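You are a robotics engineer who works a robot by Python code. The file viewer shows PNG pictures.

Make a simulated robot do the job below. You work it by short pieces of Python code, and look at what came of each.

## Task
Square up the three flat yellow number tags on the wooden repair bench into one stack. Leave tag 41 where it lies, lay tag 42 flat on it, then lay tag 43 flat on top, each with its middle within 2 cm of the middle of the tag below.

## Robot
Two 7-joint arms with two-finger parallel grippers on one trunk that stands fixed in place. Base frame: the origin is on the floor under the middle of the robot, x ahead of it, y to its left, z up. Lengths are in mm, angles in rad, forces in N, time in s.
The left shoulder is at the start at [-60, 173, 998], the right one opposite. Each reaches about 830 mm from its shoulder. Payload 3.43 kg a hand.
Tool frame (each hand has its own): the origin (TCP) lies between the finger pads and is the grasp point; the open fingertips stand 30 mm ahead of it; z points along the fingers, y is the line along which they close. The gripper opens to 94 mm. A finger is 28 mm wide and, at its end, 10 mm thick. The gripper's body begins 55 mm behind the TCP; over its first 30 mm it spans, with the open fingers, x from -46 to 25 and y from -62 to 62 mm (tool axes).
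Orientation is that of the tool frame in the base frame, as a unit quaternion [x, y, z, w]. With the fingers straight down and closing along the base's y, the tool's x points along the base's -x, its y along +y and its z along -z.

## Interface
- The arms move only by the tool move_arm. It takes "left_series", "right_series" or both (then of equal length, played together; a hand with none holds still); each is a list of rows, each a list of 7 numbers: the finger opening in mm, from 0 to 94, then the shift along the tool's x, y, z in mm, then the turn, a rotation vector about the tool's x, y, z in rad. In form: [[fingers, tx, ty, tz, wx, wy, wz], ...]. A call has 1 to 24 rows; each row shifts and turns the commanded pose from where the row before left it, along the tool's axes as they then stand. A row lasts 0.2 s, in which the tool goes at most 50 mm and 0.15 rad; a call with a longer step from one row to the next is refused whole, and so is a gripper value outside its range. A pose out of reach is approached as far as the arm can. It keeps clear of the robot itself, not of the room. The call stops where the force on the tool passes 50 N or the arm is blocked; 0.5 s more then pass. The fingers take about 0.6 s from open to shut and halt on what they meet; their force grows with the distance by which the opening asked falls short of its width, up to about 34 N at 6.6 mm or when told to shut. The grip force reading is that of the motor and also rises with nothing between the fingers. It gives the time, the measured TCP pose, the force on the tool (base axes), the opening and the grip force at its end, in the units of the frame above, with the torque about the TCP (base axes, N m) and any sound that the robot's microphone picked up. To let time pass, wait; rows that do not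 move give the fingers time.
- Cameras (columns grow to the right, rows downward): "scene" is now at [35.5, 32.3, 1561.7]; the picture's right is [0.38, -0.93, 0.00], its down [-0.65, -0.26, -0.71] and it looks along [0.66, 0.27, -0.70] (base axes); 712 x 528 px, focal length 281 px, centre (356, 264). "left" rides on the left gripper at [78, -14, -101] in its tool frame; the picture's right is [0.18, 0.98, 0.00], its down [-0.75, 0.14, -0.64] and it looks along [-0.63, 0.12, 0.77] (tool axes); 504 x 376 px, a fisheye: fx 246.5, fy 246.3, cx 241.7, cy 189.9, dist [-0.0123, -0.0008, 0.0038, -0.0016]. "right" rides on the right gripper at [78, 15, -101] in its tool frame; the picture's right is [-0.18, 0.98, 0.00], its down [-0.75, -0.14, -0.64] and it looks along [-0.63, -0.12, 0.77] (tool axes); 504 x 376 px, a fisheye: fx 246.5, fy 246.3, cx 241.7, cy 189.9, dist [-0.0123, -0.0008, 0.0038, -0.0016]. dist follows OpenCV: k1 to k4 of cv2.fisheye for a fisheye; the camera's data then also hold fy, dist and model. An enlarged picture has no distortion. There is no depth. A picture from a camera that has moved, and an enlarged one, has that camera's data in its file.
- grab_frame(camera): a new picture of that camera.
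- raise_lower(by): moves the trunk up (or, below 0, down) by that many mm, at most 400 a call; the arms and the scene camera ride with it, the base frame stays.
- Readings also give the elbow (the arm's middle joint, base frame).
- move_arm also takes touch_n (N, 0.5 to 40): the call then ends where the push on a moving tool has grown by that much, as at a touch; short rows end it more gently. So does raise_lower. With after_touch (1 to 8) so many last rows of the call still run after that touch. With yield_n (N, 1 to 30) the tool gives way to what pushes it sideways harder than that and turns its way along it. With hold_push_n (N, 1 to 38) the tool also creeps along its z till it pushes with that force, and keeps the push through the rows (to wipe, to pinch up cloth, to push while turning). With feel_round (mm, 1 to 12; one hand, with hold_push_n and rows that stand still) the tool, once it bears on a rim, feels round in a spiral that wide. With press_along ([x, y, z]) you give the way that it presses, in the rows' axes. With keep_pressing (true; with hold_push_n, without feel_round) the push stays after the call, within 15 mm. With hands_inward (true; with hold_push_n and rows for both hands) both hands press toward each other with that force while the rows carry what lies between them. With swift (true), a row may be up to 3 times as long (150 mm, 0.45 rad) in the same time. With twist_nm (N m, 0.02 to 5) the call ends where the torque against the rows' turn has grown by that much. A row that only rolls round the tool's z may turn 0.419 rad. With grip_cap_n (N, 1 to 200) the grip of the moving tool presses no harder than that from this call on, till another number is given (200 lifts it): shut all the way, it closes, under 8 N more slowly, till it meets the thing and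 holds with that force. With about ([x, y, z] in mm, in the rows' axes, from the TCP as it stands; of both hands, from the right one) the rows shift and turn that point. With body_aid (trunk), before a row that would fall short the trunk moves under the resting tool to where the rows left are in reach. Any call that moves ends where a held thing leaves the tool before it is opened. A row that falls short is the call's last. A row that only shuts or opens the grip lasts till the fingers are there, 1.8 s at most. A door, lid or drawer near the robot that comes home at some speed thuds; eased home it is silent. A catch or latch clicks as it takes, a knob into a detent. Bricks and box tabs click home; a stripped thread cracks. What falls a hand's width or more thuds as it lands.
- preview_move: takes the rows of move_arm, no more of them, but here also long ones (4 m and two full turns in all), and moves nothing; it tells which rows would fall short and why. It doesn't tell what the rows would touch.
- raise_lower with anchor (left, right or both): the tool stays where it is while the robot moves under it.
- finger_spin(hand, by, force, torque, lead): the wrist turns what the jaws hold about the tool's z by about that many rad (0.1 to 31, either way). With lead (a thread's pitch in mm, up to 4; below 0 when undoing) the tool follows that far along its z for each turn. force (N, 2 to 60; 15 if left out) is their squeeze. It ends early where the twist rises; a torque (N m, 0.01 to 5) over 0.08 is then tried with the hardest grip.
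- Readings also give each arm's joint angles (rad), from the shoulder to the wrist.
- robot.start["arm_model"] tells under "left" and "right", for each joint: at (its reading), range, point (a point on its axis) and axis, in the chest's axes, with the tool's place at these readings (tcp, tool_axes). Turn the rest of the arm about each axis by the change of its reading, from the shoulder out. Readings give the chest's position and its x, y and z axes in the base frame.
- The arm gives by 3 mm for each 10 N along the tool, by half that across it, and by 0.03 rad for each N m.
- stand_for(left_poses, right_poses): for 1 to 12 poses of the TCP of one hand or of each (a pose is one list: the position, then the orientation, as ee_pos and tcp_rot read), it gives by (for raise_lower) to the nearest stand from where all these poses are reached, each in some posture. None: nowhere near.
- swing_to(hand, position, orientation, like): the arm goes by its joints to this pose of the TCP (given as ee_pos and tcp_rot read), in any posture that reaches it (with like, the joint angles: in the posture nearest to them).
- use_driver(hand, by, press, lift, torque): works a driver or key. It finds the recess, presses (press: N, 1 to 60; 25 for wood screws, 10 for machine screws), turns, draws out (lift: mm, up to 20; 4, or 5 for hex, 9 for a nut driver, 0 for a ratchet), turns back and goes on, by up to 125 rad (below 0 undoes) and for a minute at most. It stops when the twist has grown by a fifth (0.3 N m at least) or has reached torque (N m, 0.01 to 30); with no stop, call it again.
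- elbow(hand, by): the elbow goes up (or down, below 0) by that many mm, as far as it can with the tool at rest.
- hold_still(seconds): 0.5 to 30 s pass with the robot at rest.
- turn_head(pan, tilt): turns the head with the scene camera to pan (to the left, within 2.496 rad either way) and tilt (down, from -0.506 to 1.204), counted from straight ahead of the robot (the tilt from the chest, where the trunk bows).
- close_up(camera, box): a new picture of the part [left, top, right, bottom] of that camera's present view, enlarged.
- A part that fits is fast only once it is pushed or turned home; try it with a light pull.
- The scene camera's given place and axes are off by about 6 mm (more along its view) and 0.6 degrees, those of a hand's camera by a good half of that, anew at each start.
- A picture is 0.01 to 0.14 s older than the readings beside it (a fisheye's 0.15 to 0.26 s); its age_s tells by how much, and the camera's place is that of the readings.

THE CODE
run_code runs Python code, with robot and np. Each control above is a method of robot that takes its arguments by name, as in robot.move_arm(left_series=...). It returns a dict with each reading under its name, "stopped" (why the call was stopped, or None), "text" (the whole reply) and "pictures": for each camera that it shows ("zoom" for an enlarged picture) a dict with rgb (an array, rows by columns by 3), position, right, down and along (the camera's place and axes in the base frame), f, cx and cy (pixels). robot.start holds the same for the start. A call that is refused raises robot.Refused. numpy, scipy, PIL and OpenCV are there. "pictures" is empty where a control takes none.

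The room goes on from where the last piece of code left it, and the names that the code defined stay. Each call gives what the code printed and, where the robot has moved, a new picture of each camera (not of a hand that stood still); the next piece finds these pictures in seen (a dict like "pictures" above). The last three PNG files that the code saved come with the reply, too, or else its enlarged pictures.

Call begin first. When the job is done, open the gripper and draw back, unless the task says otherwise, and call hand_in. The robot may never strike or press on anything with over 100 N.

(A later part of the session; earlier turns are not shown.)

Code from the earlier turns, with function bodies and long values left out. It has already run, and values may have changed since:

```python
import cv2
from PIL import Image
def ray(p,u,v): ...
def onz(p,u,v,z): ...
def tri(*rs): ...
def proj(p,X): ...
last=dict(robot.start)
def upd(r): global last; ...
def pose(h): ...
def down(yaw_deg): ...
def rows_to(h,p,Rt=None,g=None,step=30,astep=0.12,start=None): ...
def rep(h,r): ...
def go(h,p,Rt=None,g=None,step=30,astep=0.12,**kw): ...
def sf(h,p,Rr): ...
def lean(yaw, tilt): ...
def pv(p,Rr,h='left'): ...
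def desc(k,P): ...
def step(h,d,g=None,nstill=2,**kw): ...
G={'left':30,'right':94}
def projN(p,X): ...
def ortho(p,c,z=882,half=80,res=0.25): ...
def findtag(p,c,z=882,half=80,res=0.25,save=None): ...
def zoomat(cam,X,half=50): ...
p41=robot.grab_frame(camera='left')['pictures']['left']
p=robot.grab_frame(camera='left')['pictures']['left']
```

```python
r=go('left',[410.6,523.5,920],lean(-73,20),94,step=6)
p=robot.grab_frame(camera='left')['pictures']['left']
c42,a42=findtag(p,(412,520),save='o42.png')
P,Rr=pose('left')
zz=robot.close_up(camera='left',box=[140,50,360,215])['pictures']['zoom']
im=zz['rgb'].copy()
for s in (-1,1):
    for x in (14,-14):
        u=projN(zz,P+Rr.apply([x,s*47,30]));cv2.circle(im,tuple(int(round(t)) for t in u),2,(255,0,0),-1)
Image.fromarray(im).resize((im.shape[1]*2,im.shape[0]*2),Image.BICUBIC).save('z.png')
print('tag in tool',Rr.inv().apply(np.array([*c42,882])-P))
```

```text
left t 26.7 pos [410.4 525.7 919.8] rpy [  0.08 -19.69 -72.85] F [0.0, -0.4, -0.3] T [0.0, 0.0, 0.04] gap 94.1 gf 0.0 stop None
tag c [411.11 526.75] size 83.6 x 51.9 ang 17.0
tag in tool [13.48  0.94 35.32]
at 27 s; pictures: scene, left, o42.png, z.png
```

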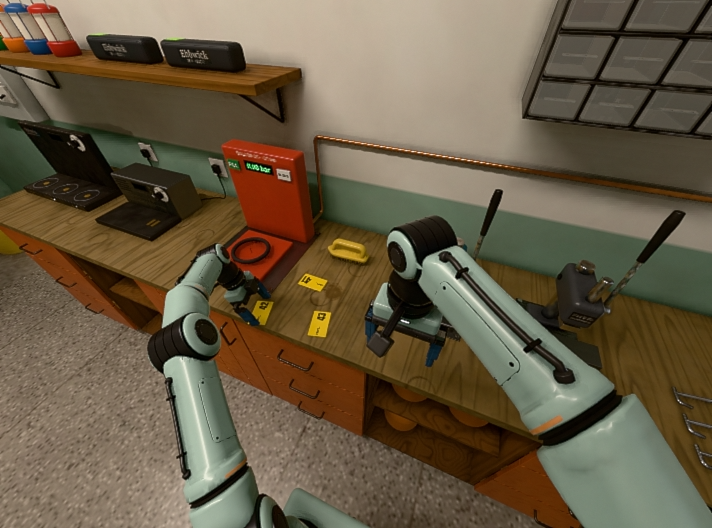

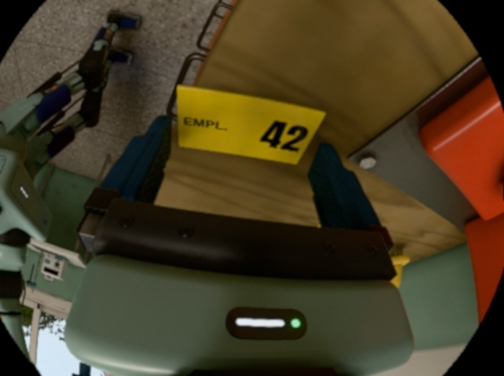

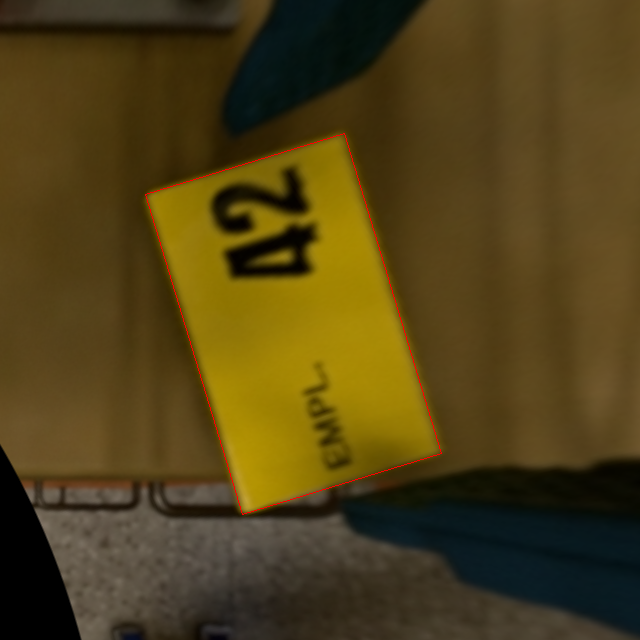

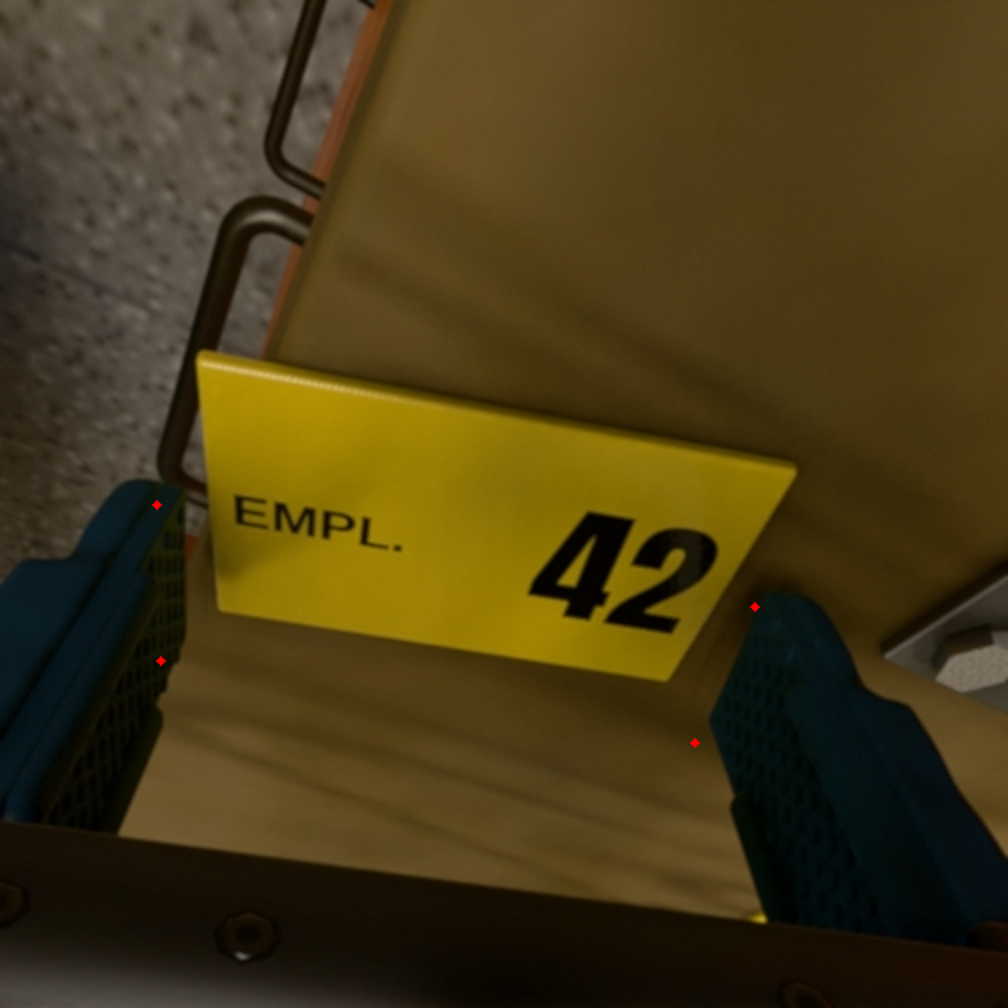

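```python
def hd(y):return np.array([np.cos(np.radians(y)),np.sin(np.radians(y)),0])
d=-2.0*hd(17)+3*hd(-73)
r=step('left',d+[0,0,-2],g=94)
P,Rr=pose('left')
rows=[[94,*map(float,Rr.inv().apply([0,0,-1.0])),0,0,0]]*10
r=upd(robot.move_arm(left_series=rows,touch_n=2.5));rep('left',r)
def look(name='z.png',box=[140,50,360,215]):
    zz=robot.close_up(camera='left',box=box)['pictures']['zoom']
    im=zz['rgb'];im=(255*(im/255.)**0.7).astype(np.uint8)
    Image.fromarray(im).resize((im.shape[1]*2,im.shape[0]*2),Image.BICUBIC).save(name);return zz
look();
```

```text
left t 27.4 pos [409.1 520.9 916.4] rpy [ -0.1  -19.84 -72.88] F [0.0, 0.4, 0.6] T [0.03, -0.02, 0.01] gap 94.1 gf 0.0 stop None
left t 29.7 pos [410.  520.3 913.3] rpy [  0.08 -19.85 -73.01] F [0.5, -0.3, 0.4] T [0.02, -0.02, 0.03] gap 94.1 gf 0.1 stop stopped in row 9 (left hand): the force on the tool changed by as much as was asked; the commanded pose now lies on the row's line, as far along as the tool got
at 30 s; pictures: scene, left, z.png
```

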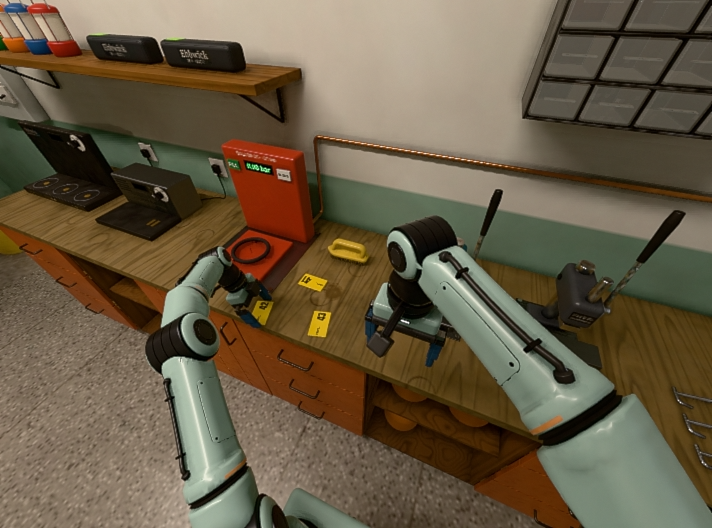

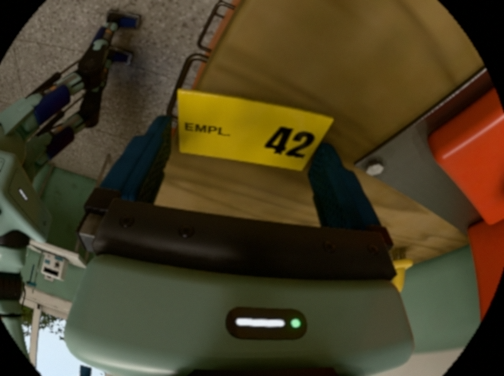

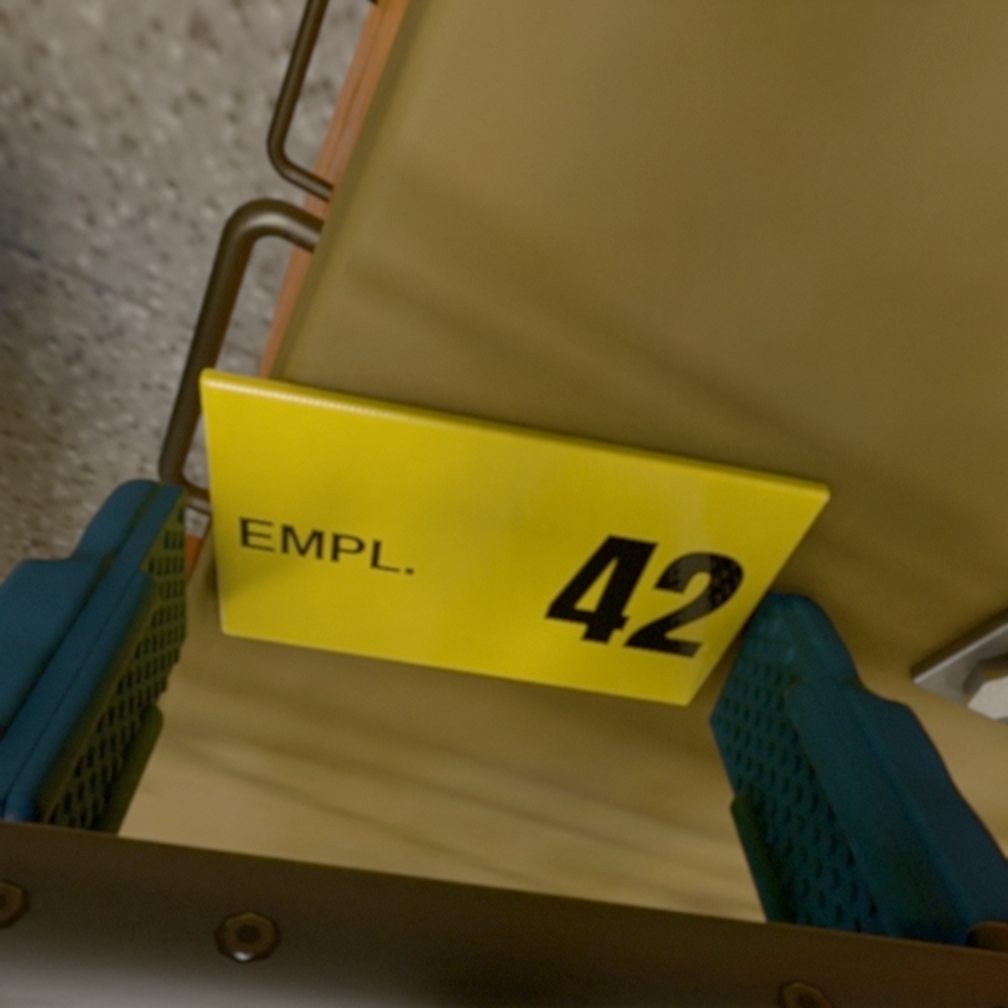

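```python
r=step('left',0.8*hd(17)+[0,0,-1.0],g=94,nstill=3)
G['left']=70
r=upd(robot.move_arm(left_series=[[70,0,0,0,0,0,0]]*5,grip_cap_n=12));rep('left',r)
print(r['text'][:200])
look();
```

```text
left t 30.6 pos [410.4 520.5 913.3] rpy [  0.08 -19.85 -73.01] F [-1.5, -1.4, 3.3] T [0.03, -0.05, -0.02] gap 93.6 gf 0.2 stop None
left t 32.2 pos [409.9 523.  912.2] rpy [  0.25 -19.88 -73.04] F [0.5, 0.5, 2.6] T [-0.01, 0.01, 0.02] gap 89.5 gf 9.9 stop None
time_s: 32.2
left_ee_pos: [409.9, 523.0, 912.2]
left_tcp_rot: [0.586, 0.792, -0.101, 0.14]
left_wrist_force: [0.5, 0.5, 2.6]
left_mean force: [-0.24, 0.07, 2.46]
left_wrist_torque: [-0.01, 0.01, 0.02]
at 32 s; pictures: scene, left, z.png
```

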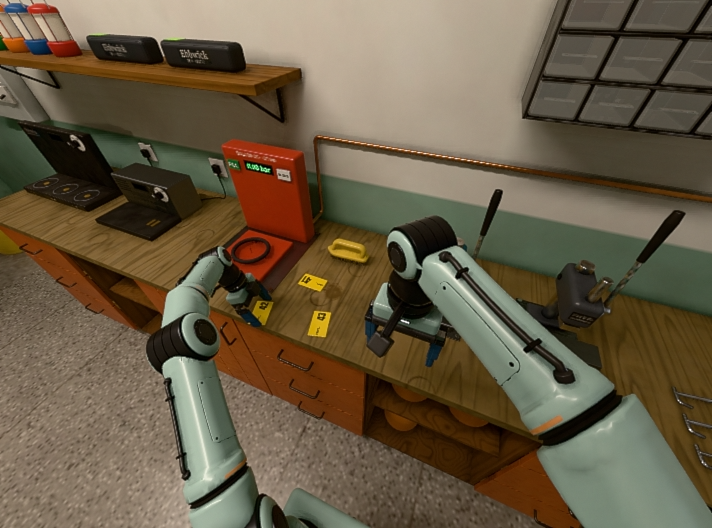

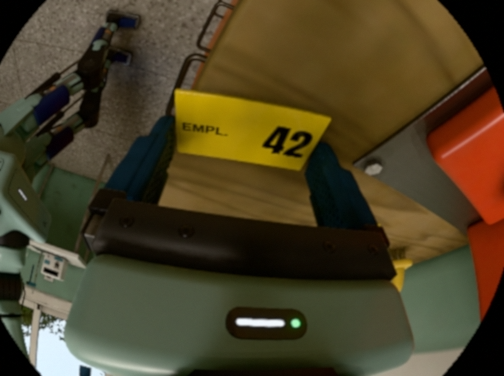

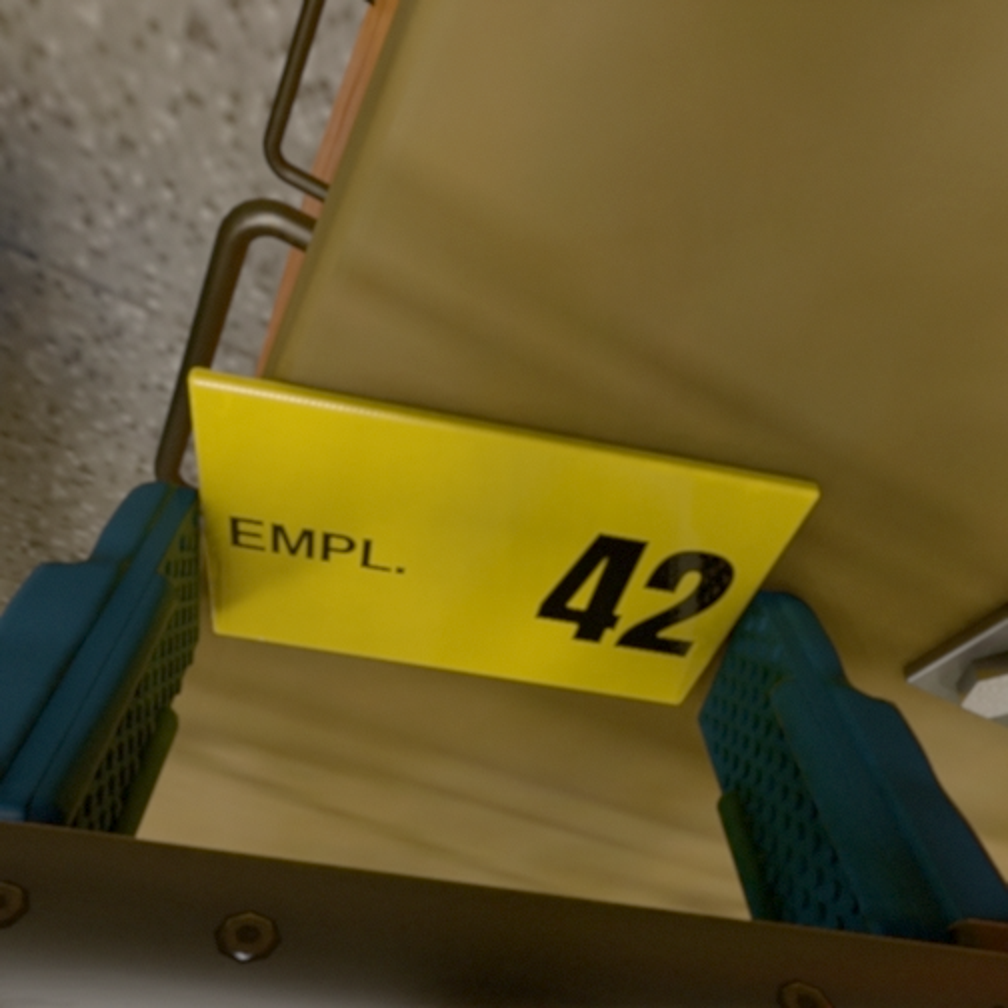

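```python
r=upd(robot.move_arm(left_series=[[70,0,0,0,0,0,0]]*8));rep('left',r)
r=upd(robot.hold_still(seconds=1));rep('left',r)
look();
```

```text
left t 33.9 pos [409.9 523.  912.2] rpy [  0.25 -19.88 -73.04] F [-0.2, 0.2, 3.5] T [-0.04, 0.04, 0.04] gap 89.5 gf 9.6 stop None
left t 34.9 pos [409.9 522.9 912.2] rpy [  0.25 -19.88 -73.04] F [-0.3, -0.1, 2.1] T [-0.02, 0.05, 0.04] gap 89.5 gf 9.9 stop None
at 35 s; pictures: scene, z.png
```

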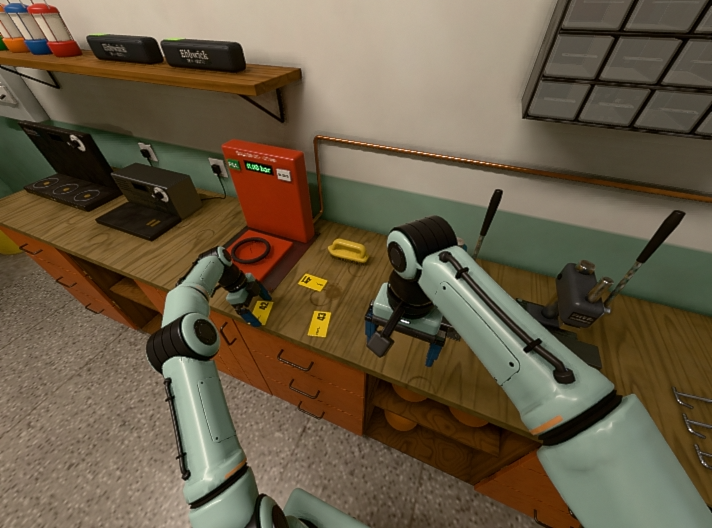

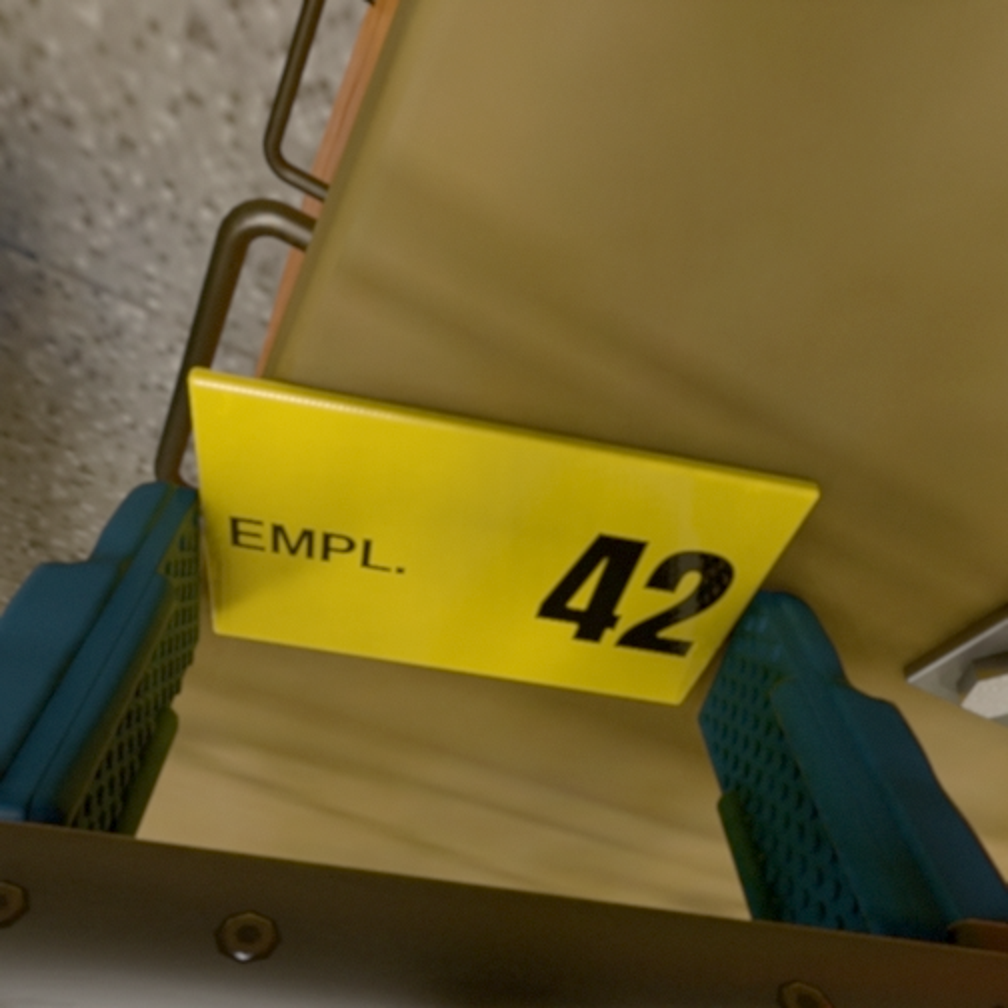

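```python
r=step('left',[0,0,3],g=70)
r=step('left',[0,0,4],g=70)
look();
zs=zoomat('scene',[411,510,885],30)
Image.fromarray(zs['rgb']).save('s.png')
```

```text
left t 35.9 pos [410.4 521.7 914.3] rpy [  0.18 -19.78 -73.03] F [0.0, 0.5, 0.5] T [-0.03, -0.01, 0.04] gap 89.5 gf 10.3 stop None
left t 36.6 pos [410.8 521.6 918.6] rpy [  0.25 -19.88 -73.04] F [0.5, 0.2, -0.7] T [0.02, 0.02, 0.01] gap 89.5 gf 10.1 stop None
at 37 s; pictures: scene, left, z.png, s.png
```

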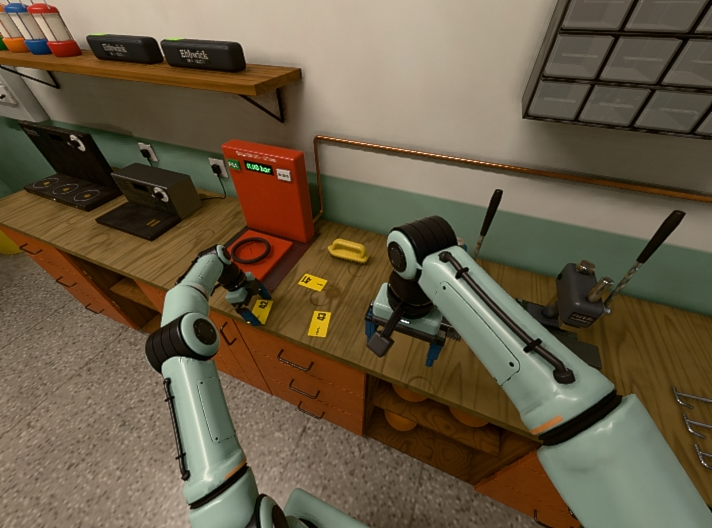

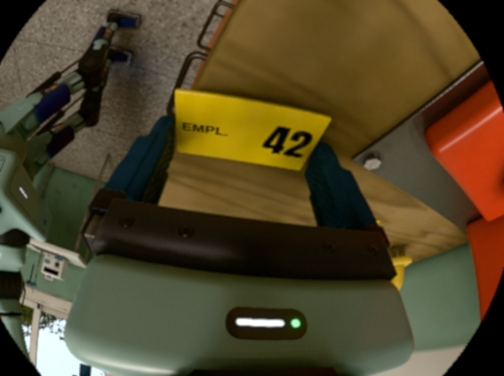

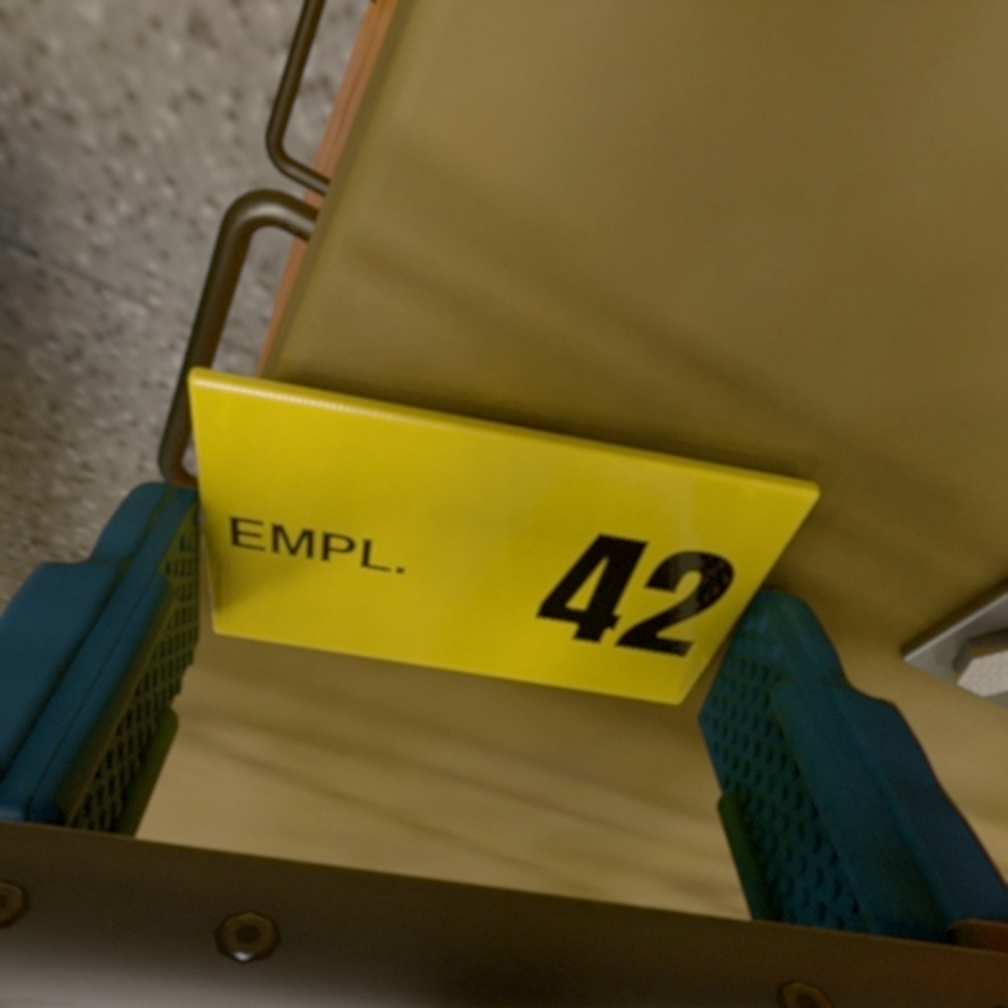

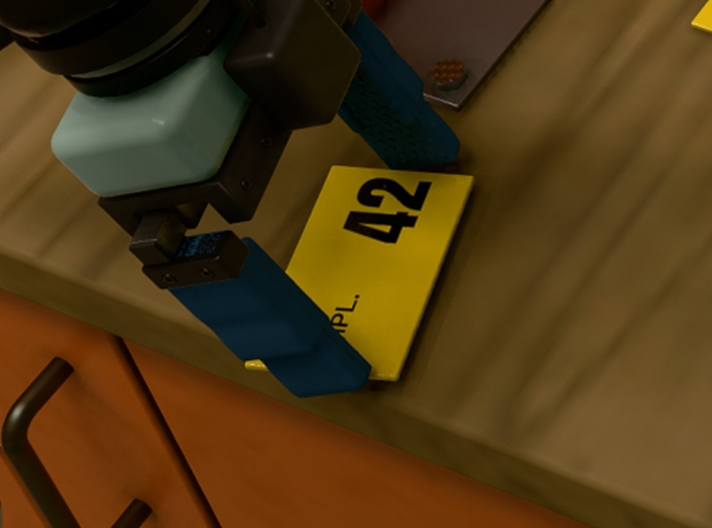

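```python
def held():
    P,Rr=pose('left')
    p=robot.grab_frame(camera='left')['pictures']['left']
    z=882+P[2]-912.2
    c,a=findtag(p,P[:2],z=z,half=70)
    t=Rr.inv().apply(np.array([*c,z])-P);print('in tool',t);return t,a
held()
r=go('left',[455,450,928],lean(-73,20),70,step=8)
r=go('left',[490,435,928],lean(-1,20),70,step=8,astep=0.06)
t42,_=held()
p=robot.grab_frame(camera='left')['pictures']['left']
```

```text
tag c [410.95 526.58] size 83.0 x 51.7 ang 17.0
in tool [14.71  1.48 26.8 ]
left t 39.3 pos [452.5 449.  928.6] rpy [ -0.33 -19.71 -72.94] F [-0.5, 0.0, -0.2] T [0.0, 0.03, 0.04] gap 89.5 gf 10.3 stop None
left t 44.1 pos [491.9 436.8 927.7] rpy [ -0.07 -20.28  -0.92] F [-0.1, 0.0, -0.2] T [0.0, 0.0, 0.01] gap 89.5 gf 9.6 stop None
tag c [472.36 438.26] size 82.1 x 20.9 ang 89.5
in tool [28.81  1.17 21.55]
at 44 s; pictures: scene, left
```

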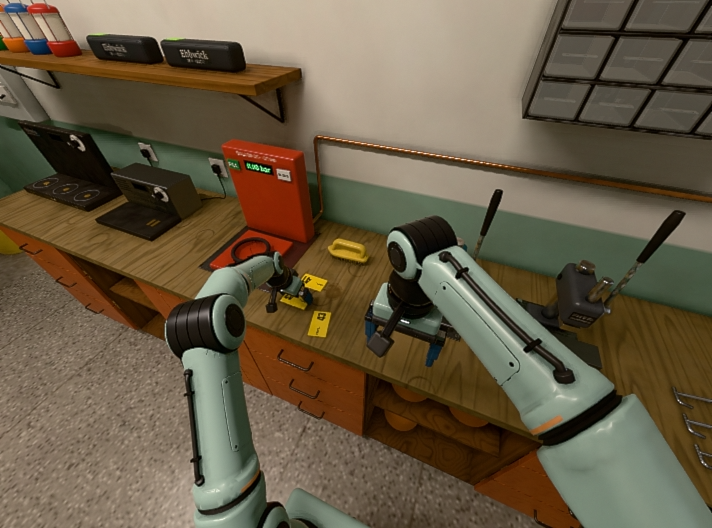

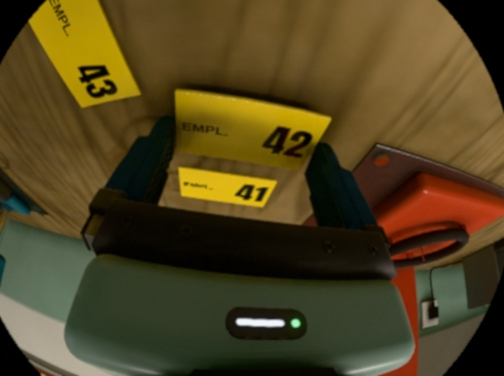

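```python
r=go('left',[589.5,432.3,925],lean(-0.9,19.9),70,step=8)
P,Rr=pose('left')
r=step('left',np.array([589.5,432.3,920])-P,g=70)
look();
zs=zoomat('scene',[586,419,885],30)
Image.fromarray(zs['rgb']).save('s.png')
```

```text
left t 47.4 pos [588.9 432.7 924.1] rpy [  0.03 -20.04  -0.82] F [0.5, 0.3, 0.0] T [-0.03, -0.01, -0.01] gap 89.1 gf 9.6 stop None
left t 48.5 pos [589.7 432.5 919.6] rpy [ -0.19 -19.81  -0.9 ] F [0.2, 0.8, -0.2] T [0.02, -0.01, 0.0] gap 89.1 gf 9.7 stop None
at 49 s; pictures: scene, left, z.png, s.png
```

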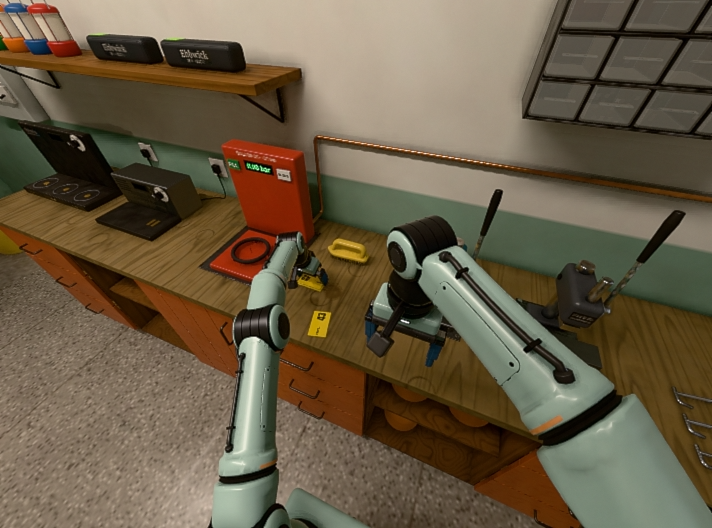

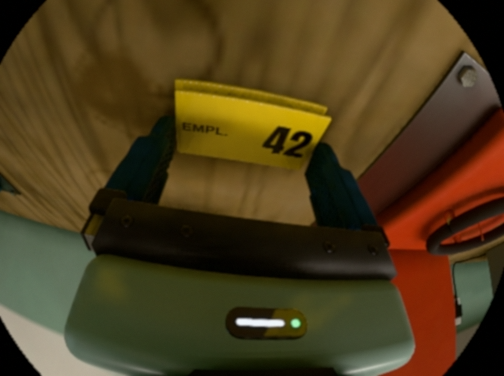

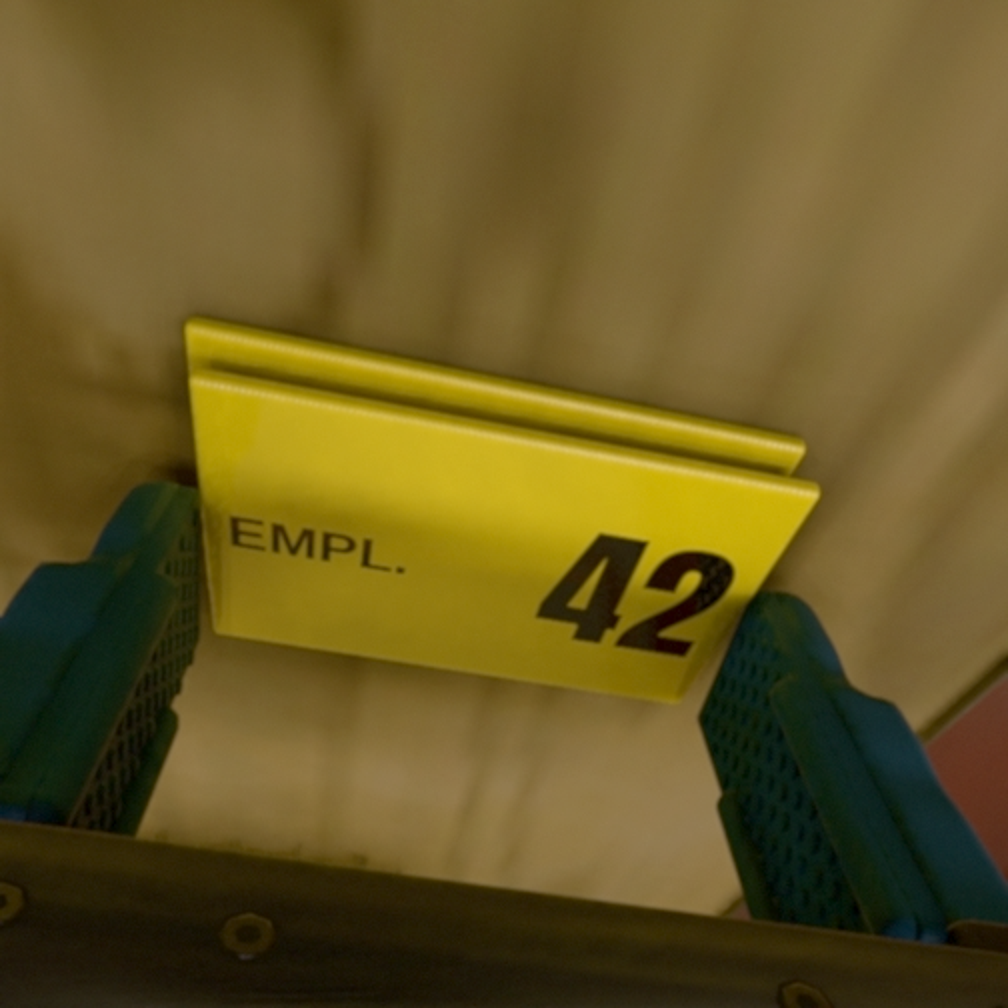

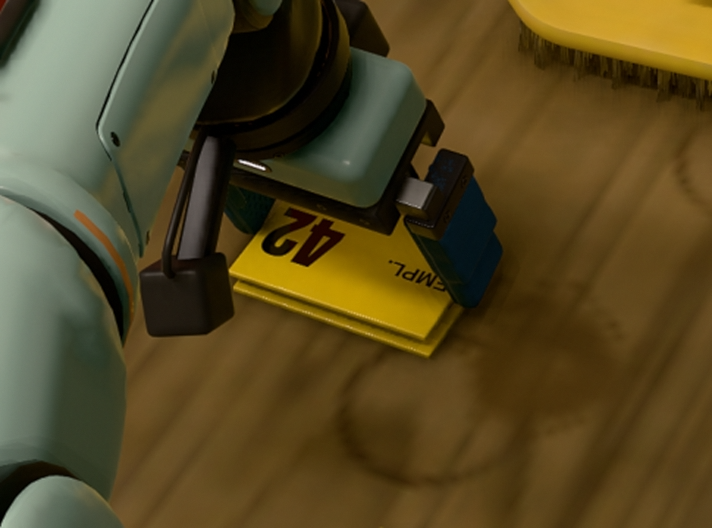

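```python
zz=look();P,Rr=pose('left');h=P[2]-912.4
A=[onz(zz,u/2,v/2,878) for u,v in [(186,322),(805,441)]]
B=[onz(zz,u/2,v/2,878+h) for u,v in [(190,371),(820,486)]]
d=np.mean(A,0)-np.mean(B,0);print(A,B,d)
d[2]=-2
r=step('left',d,g=70)
P,Rr=pose('left')
rows=[[70,*map(float,Rr.inv().apply([0,0,-0.6])),0,0,0]]*10
r=upd(robot.move_arm(left_series=rows,touch_n=2.0));rep('left',r)
look();
```

```text
[array([563.45, 389.03, 878.  ]), array([564.43, 476.76, 878.  ])] [array([565.32, 390.89, 885.2 ]), array([565.89, 478.79, 885.2 ])] [-1.67 -1.94 -7.2 ]
left t 49.2 pos [587.6 431.1 918.3] rpy [ -0.19 -19.81  -0.9 ] F [-0.2, -0.1, 0.4] T [0.02, 0.0, 0.03] gap 89.1 gf 9.4 stop None
left t 51.3 pos [589.  429.6 916.6] rpy [ -0.07 -19.81  -0.92] F [0.6, 1.0, 1.2] T [0.04, -0.01, -0.01] gap 89.1 gf 10.0 stop stopped in row 8 (left hand): the force on the tool changed by as much as was asked; the commanded pose now lies on the row's line, as far along as the tool got
at 51 s; pictures: scene, left, z.png
```

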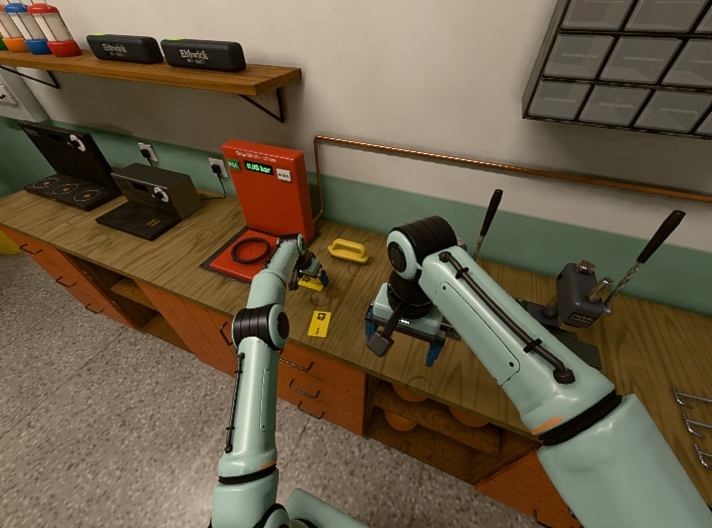

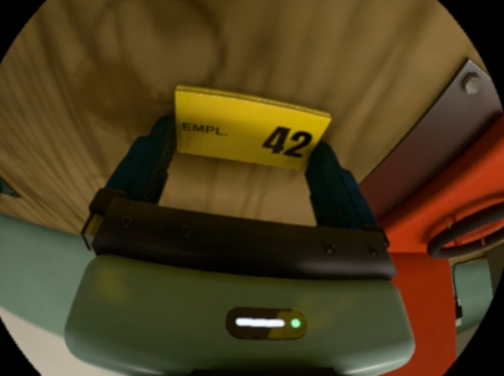

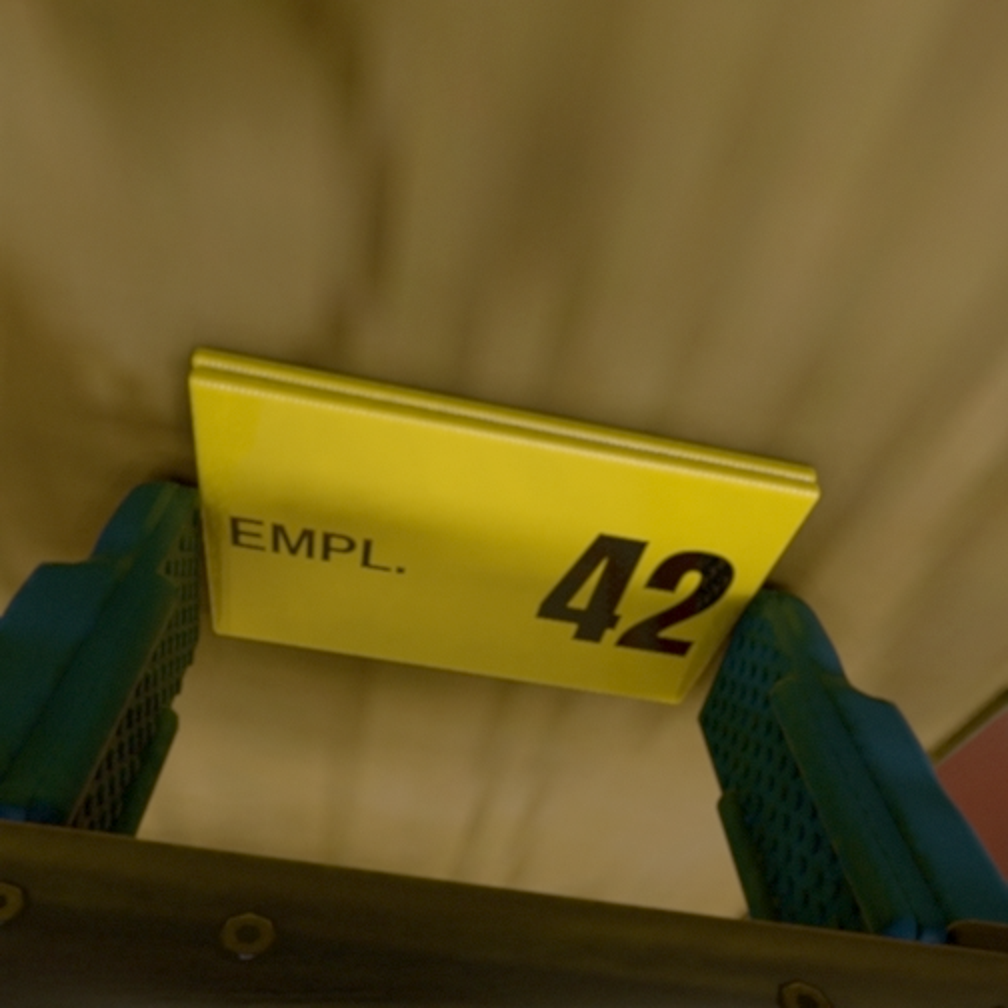

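```python
place42=pose('left')
G['left']=94
r=upd(robot.move_arm(left_series=[[94,0,0,0,0,0,0]]*4));rep('left',r)
look('z0.png')
r=step('left',[0,0,5],g=94)
r=go('left',[582,431,945],lean(-1,20),94,step=8)
look();
```

```text
left t 52.2 pos [589.  429.6 916.6] rpy [ -0.07 -19.81  -0.92] F [-0.6, 0.4, -0.5] T [0.01, -0.02, 0.02] gap 94.0 gf 0.1 stop None
left t 52.9 pos [587.8 430.4 921.1] rpy [ -0.07 -19.81  -0.92] F [-1.0, 0.1, 0.2] T [-0.01, -0.01, -0.01] gap 94.0 gf 0.1 stop None
left t 54.3 pos [582.9 431.2 943.5] rpy [  0.17 -20.28  -0.96] F [-0.4, 0.3, 0.0] T [-0.02, 0.02, 0.01] gap 94.0 gf 0.0 stop None
at 54 s; pictures: scene, left, z0.png, z.png
```

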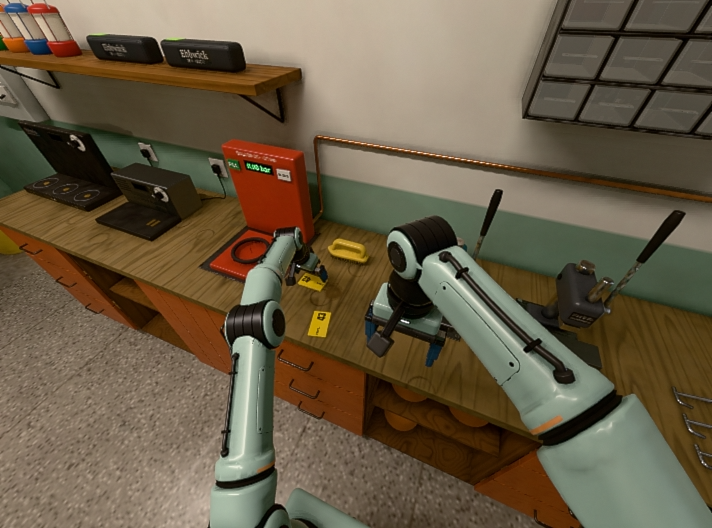

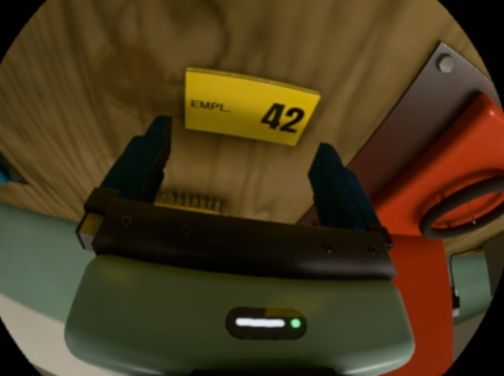

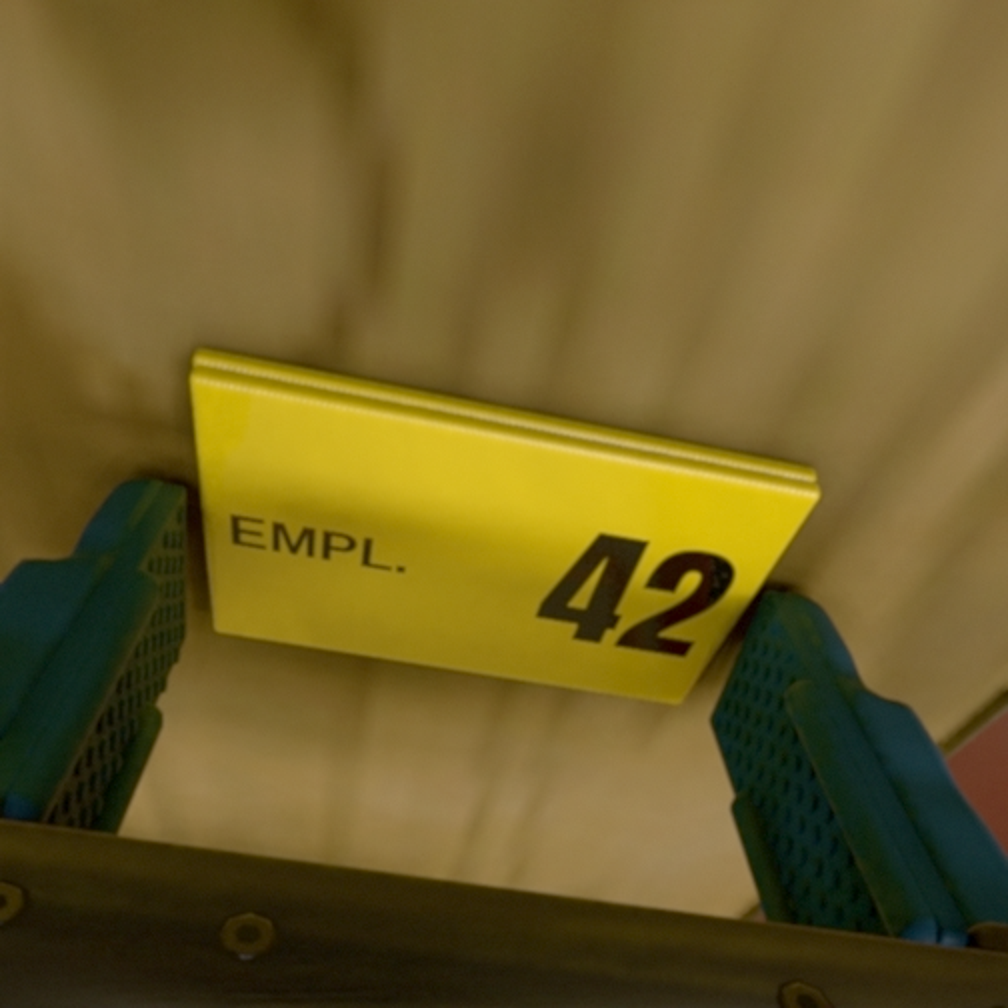

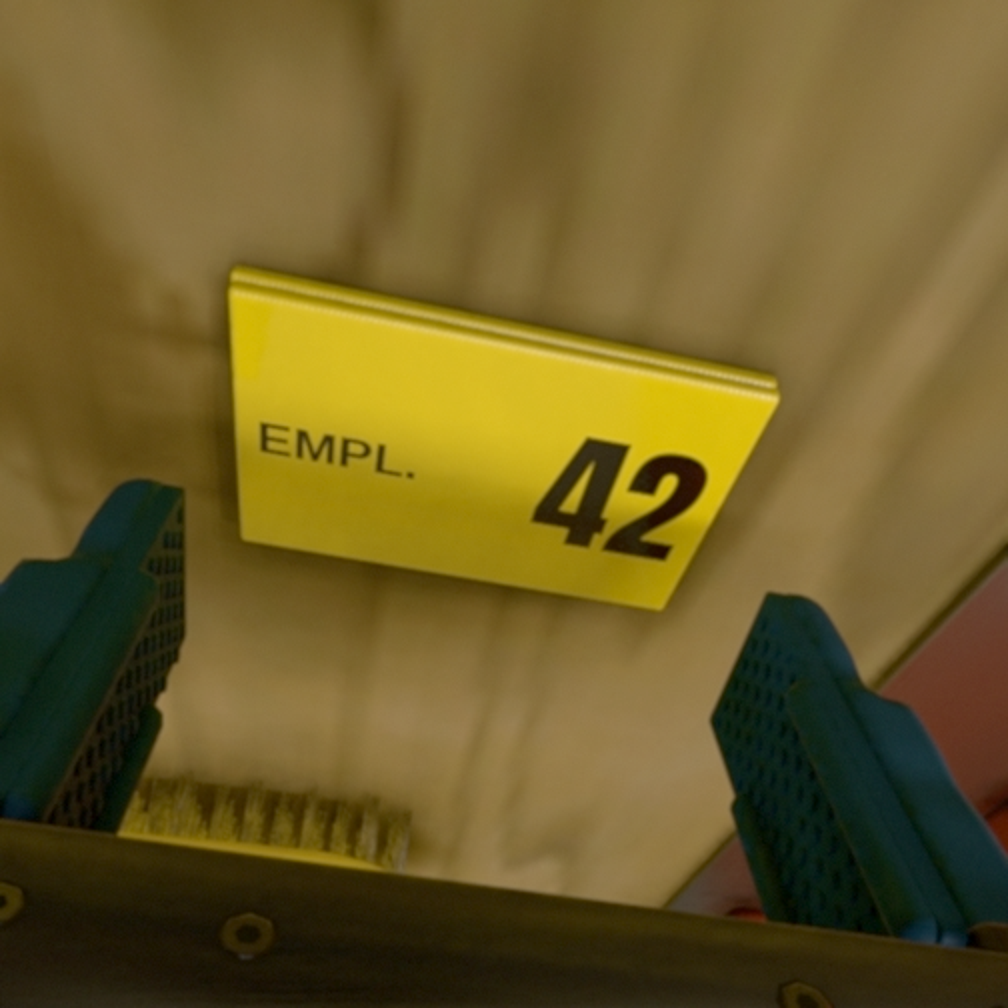

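```python
r=go('left',[480,380,955],lean(-20,20),94)
r=go('left',[445,334,940],lean(-75,20),94,astep=0.1)
r=go('left',[445,334,922],lean(-75,20),94,step=6)
p=robot.grab_frame(camera='left')['pictures']['left']
c43,a43=findtag(p,(445,334),save='o43.png')
P,Rr=pose('left');print(Rr.inv().apply(np.array([*c43,882])-P))
look();
```

```text
left t 55.7 pos [478.9 380.1 955.7] rpy [ -0.   -19.77 -20.11] F [0.1, -0.1, -0.2] T [0.0, 0.02, 0.01] gap 94.0 gf 0.0 stop None
left t 58.2 pos [446.4 333.5 940.6] rpy [  0.21 -19.99 -74.78] F [-0.3, -0.2, -0.8] T [0.01, -0.03, -0.02] gap 94.0 gf 0.0 stop None
left t 59.5 pos [445.4 333.3 921.9] rpy [ -0.43 -20.07 -74.99] F [-0.8, 0.7, -0.2] T [0.0, 0.03, -0.01] gap 94.0 gf 0.1 stop None
tag c [446.3  331.01] size 84.1 x 52.0 ang 15.0
[11.39  0.57 38.31]
at 59 s; pictures: scene, left, o43.png, z.png
```

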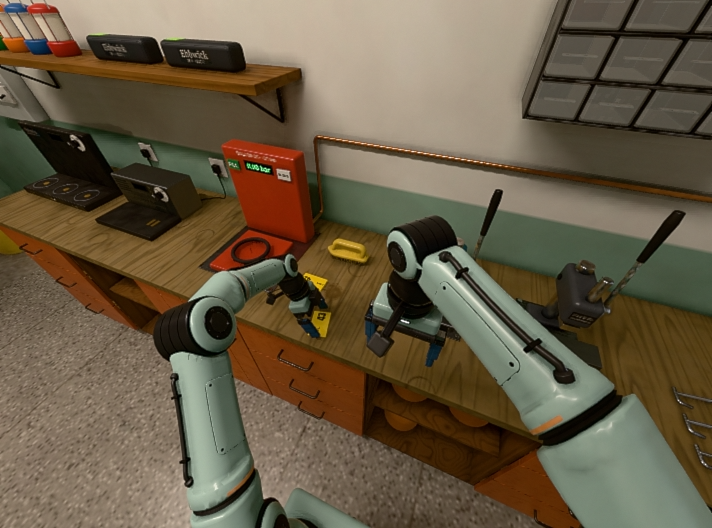

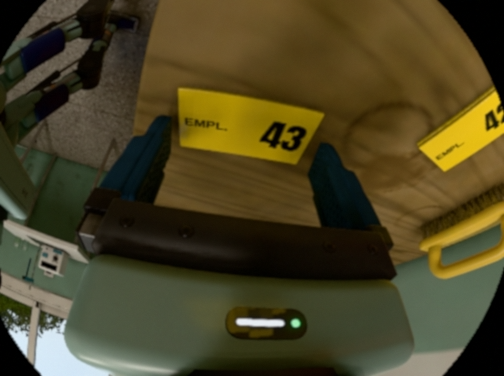

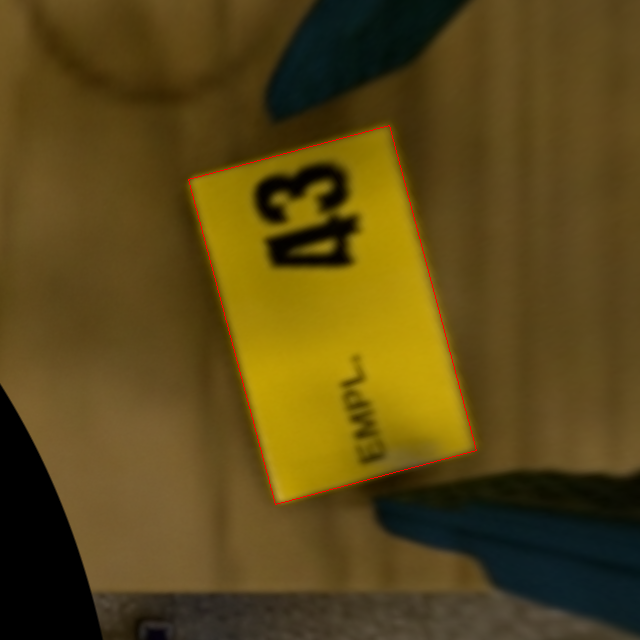

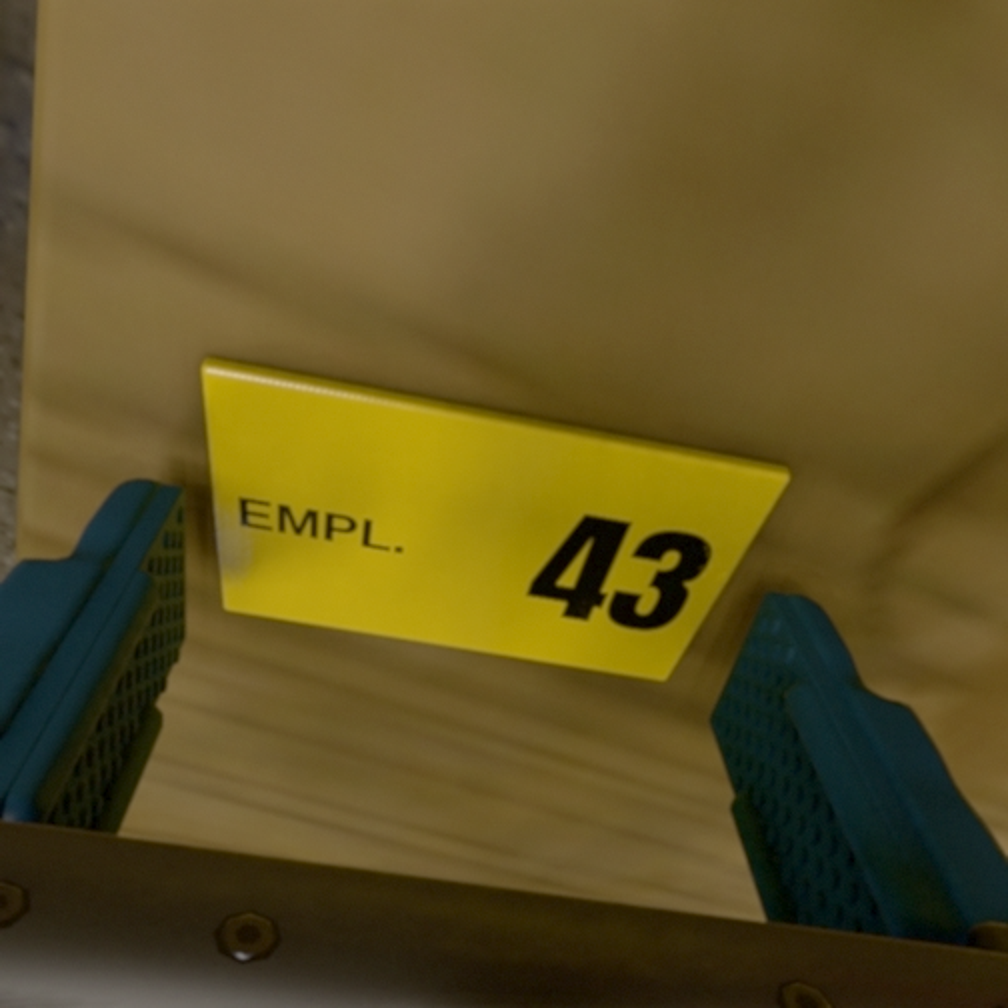

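```python
T=np.array([*c43,917.5])+3.2*hd(-75)-1.2*hd(15)
P,Rr=pose('left')
r=step('left',T-P,g=94)
P,Rr=pose('left')
if np.linalg.norm((T-P)[:2])>0.8:
    d=(T-P)*0.7;d[2]=0;r=step('left',d,g=94)
rows=[[94,*map(float,Rr.inv().apply([0,0,-0.8])),0,0,0]]*12
r=upd(robot.move_arm(left_series=rows,touch_n=2.5));rep('left',r)
look();
```

```text
left t 60.1 pos [445.9 327.5 918.4] rpy [ -0.43 -20.07 -74.99] F [1.1, 0.9, 0.0] T [0.04, 0.02, 0.01] gap 94.0 gf 0.1 stop None
left t 62.5 pos [445.7 327.9 912.6] rpy [ -0.23 -20.09 -75.19] F [0.3, 0.8, 1.5] T [-0.03, -0.02, -0.02] gap 94.0 gf 0.1 stop stopped in row 10 (left hand): the force on the tool changed by as much as was asked; the commanded pose now lies on the row's line, as far along as the tool got
at 63 s; pictures: scene, left, z.png
```

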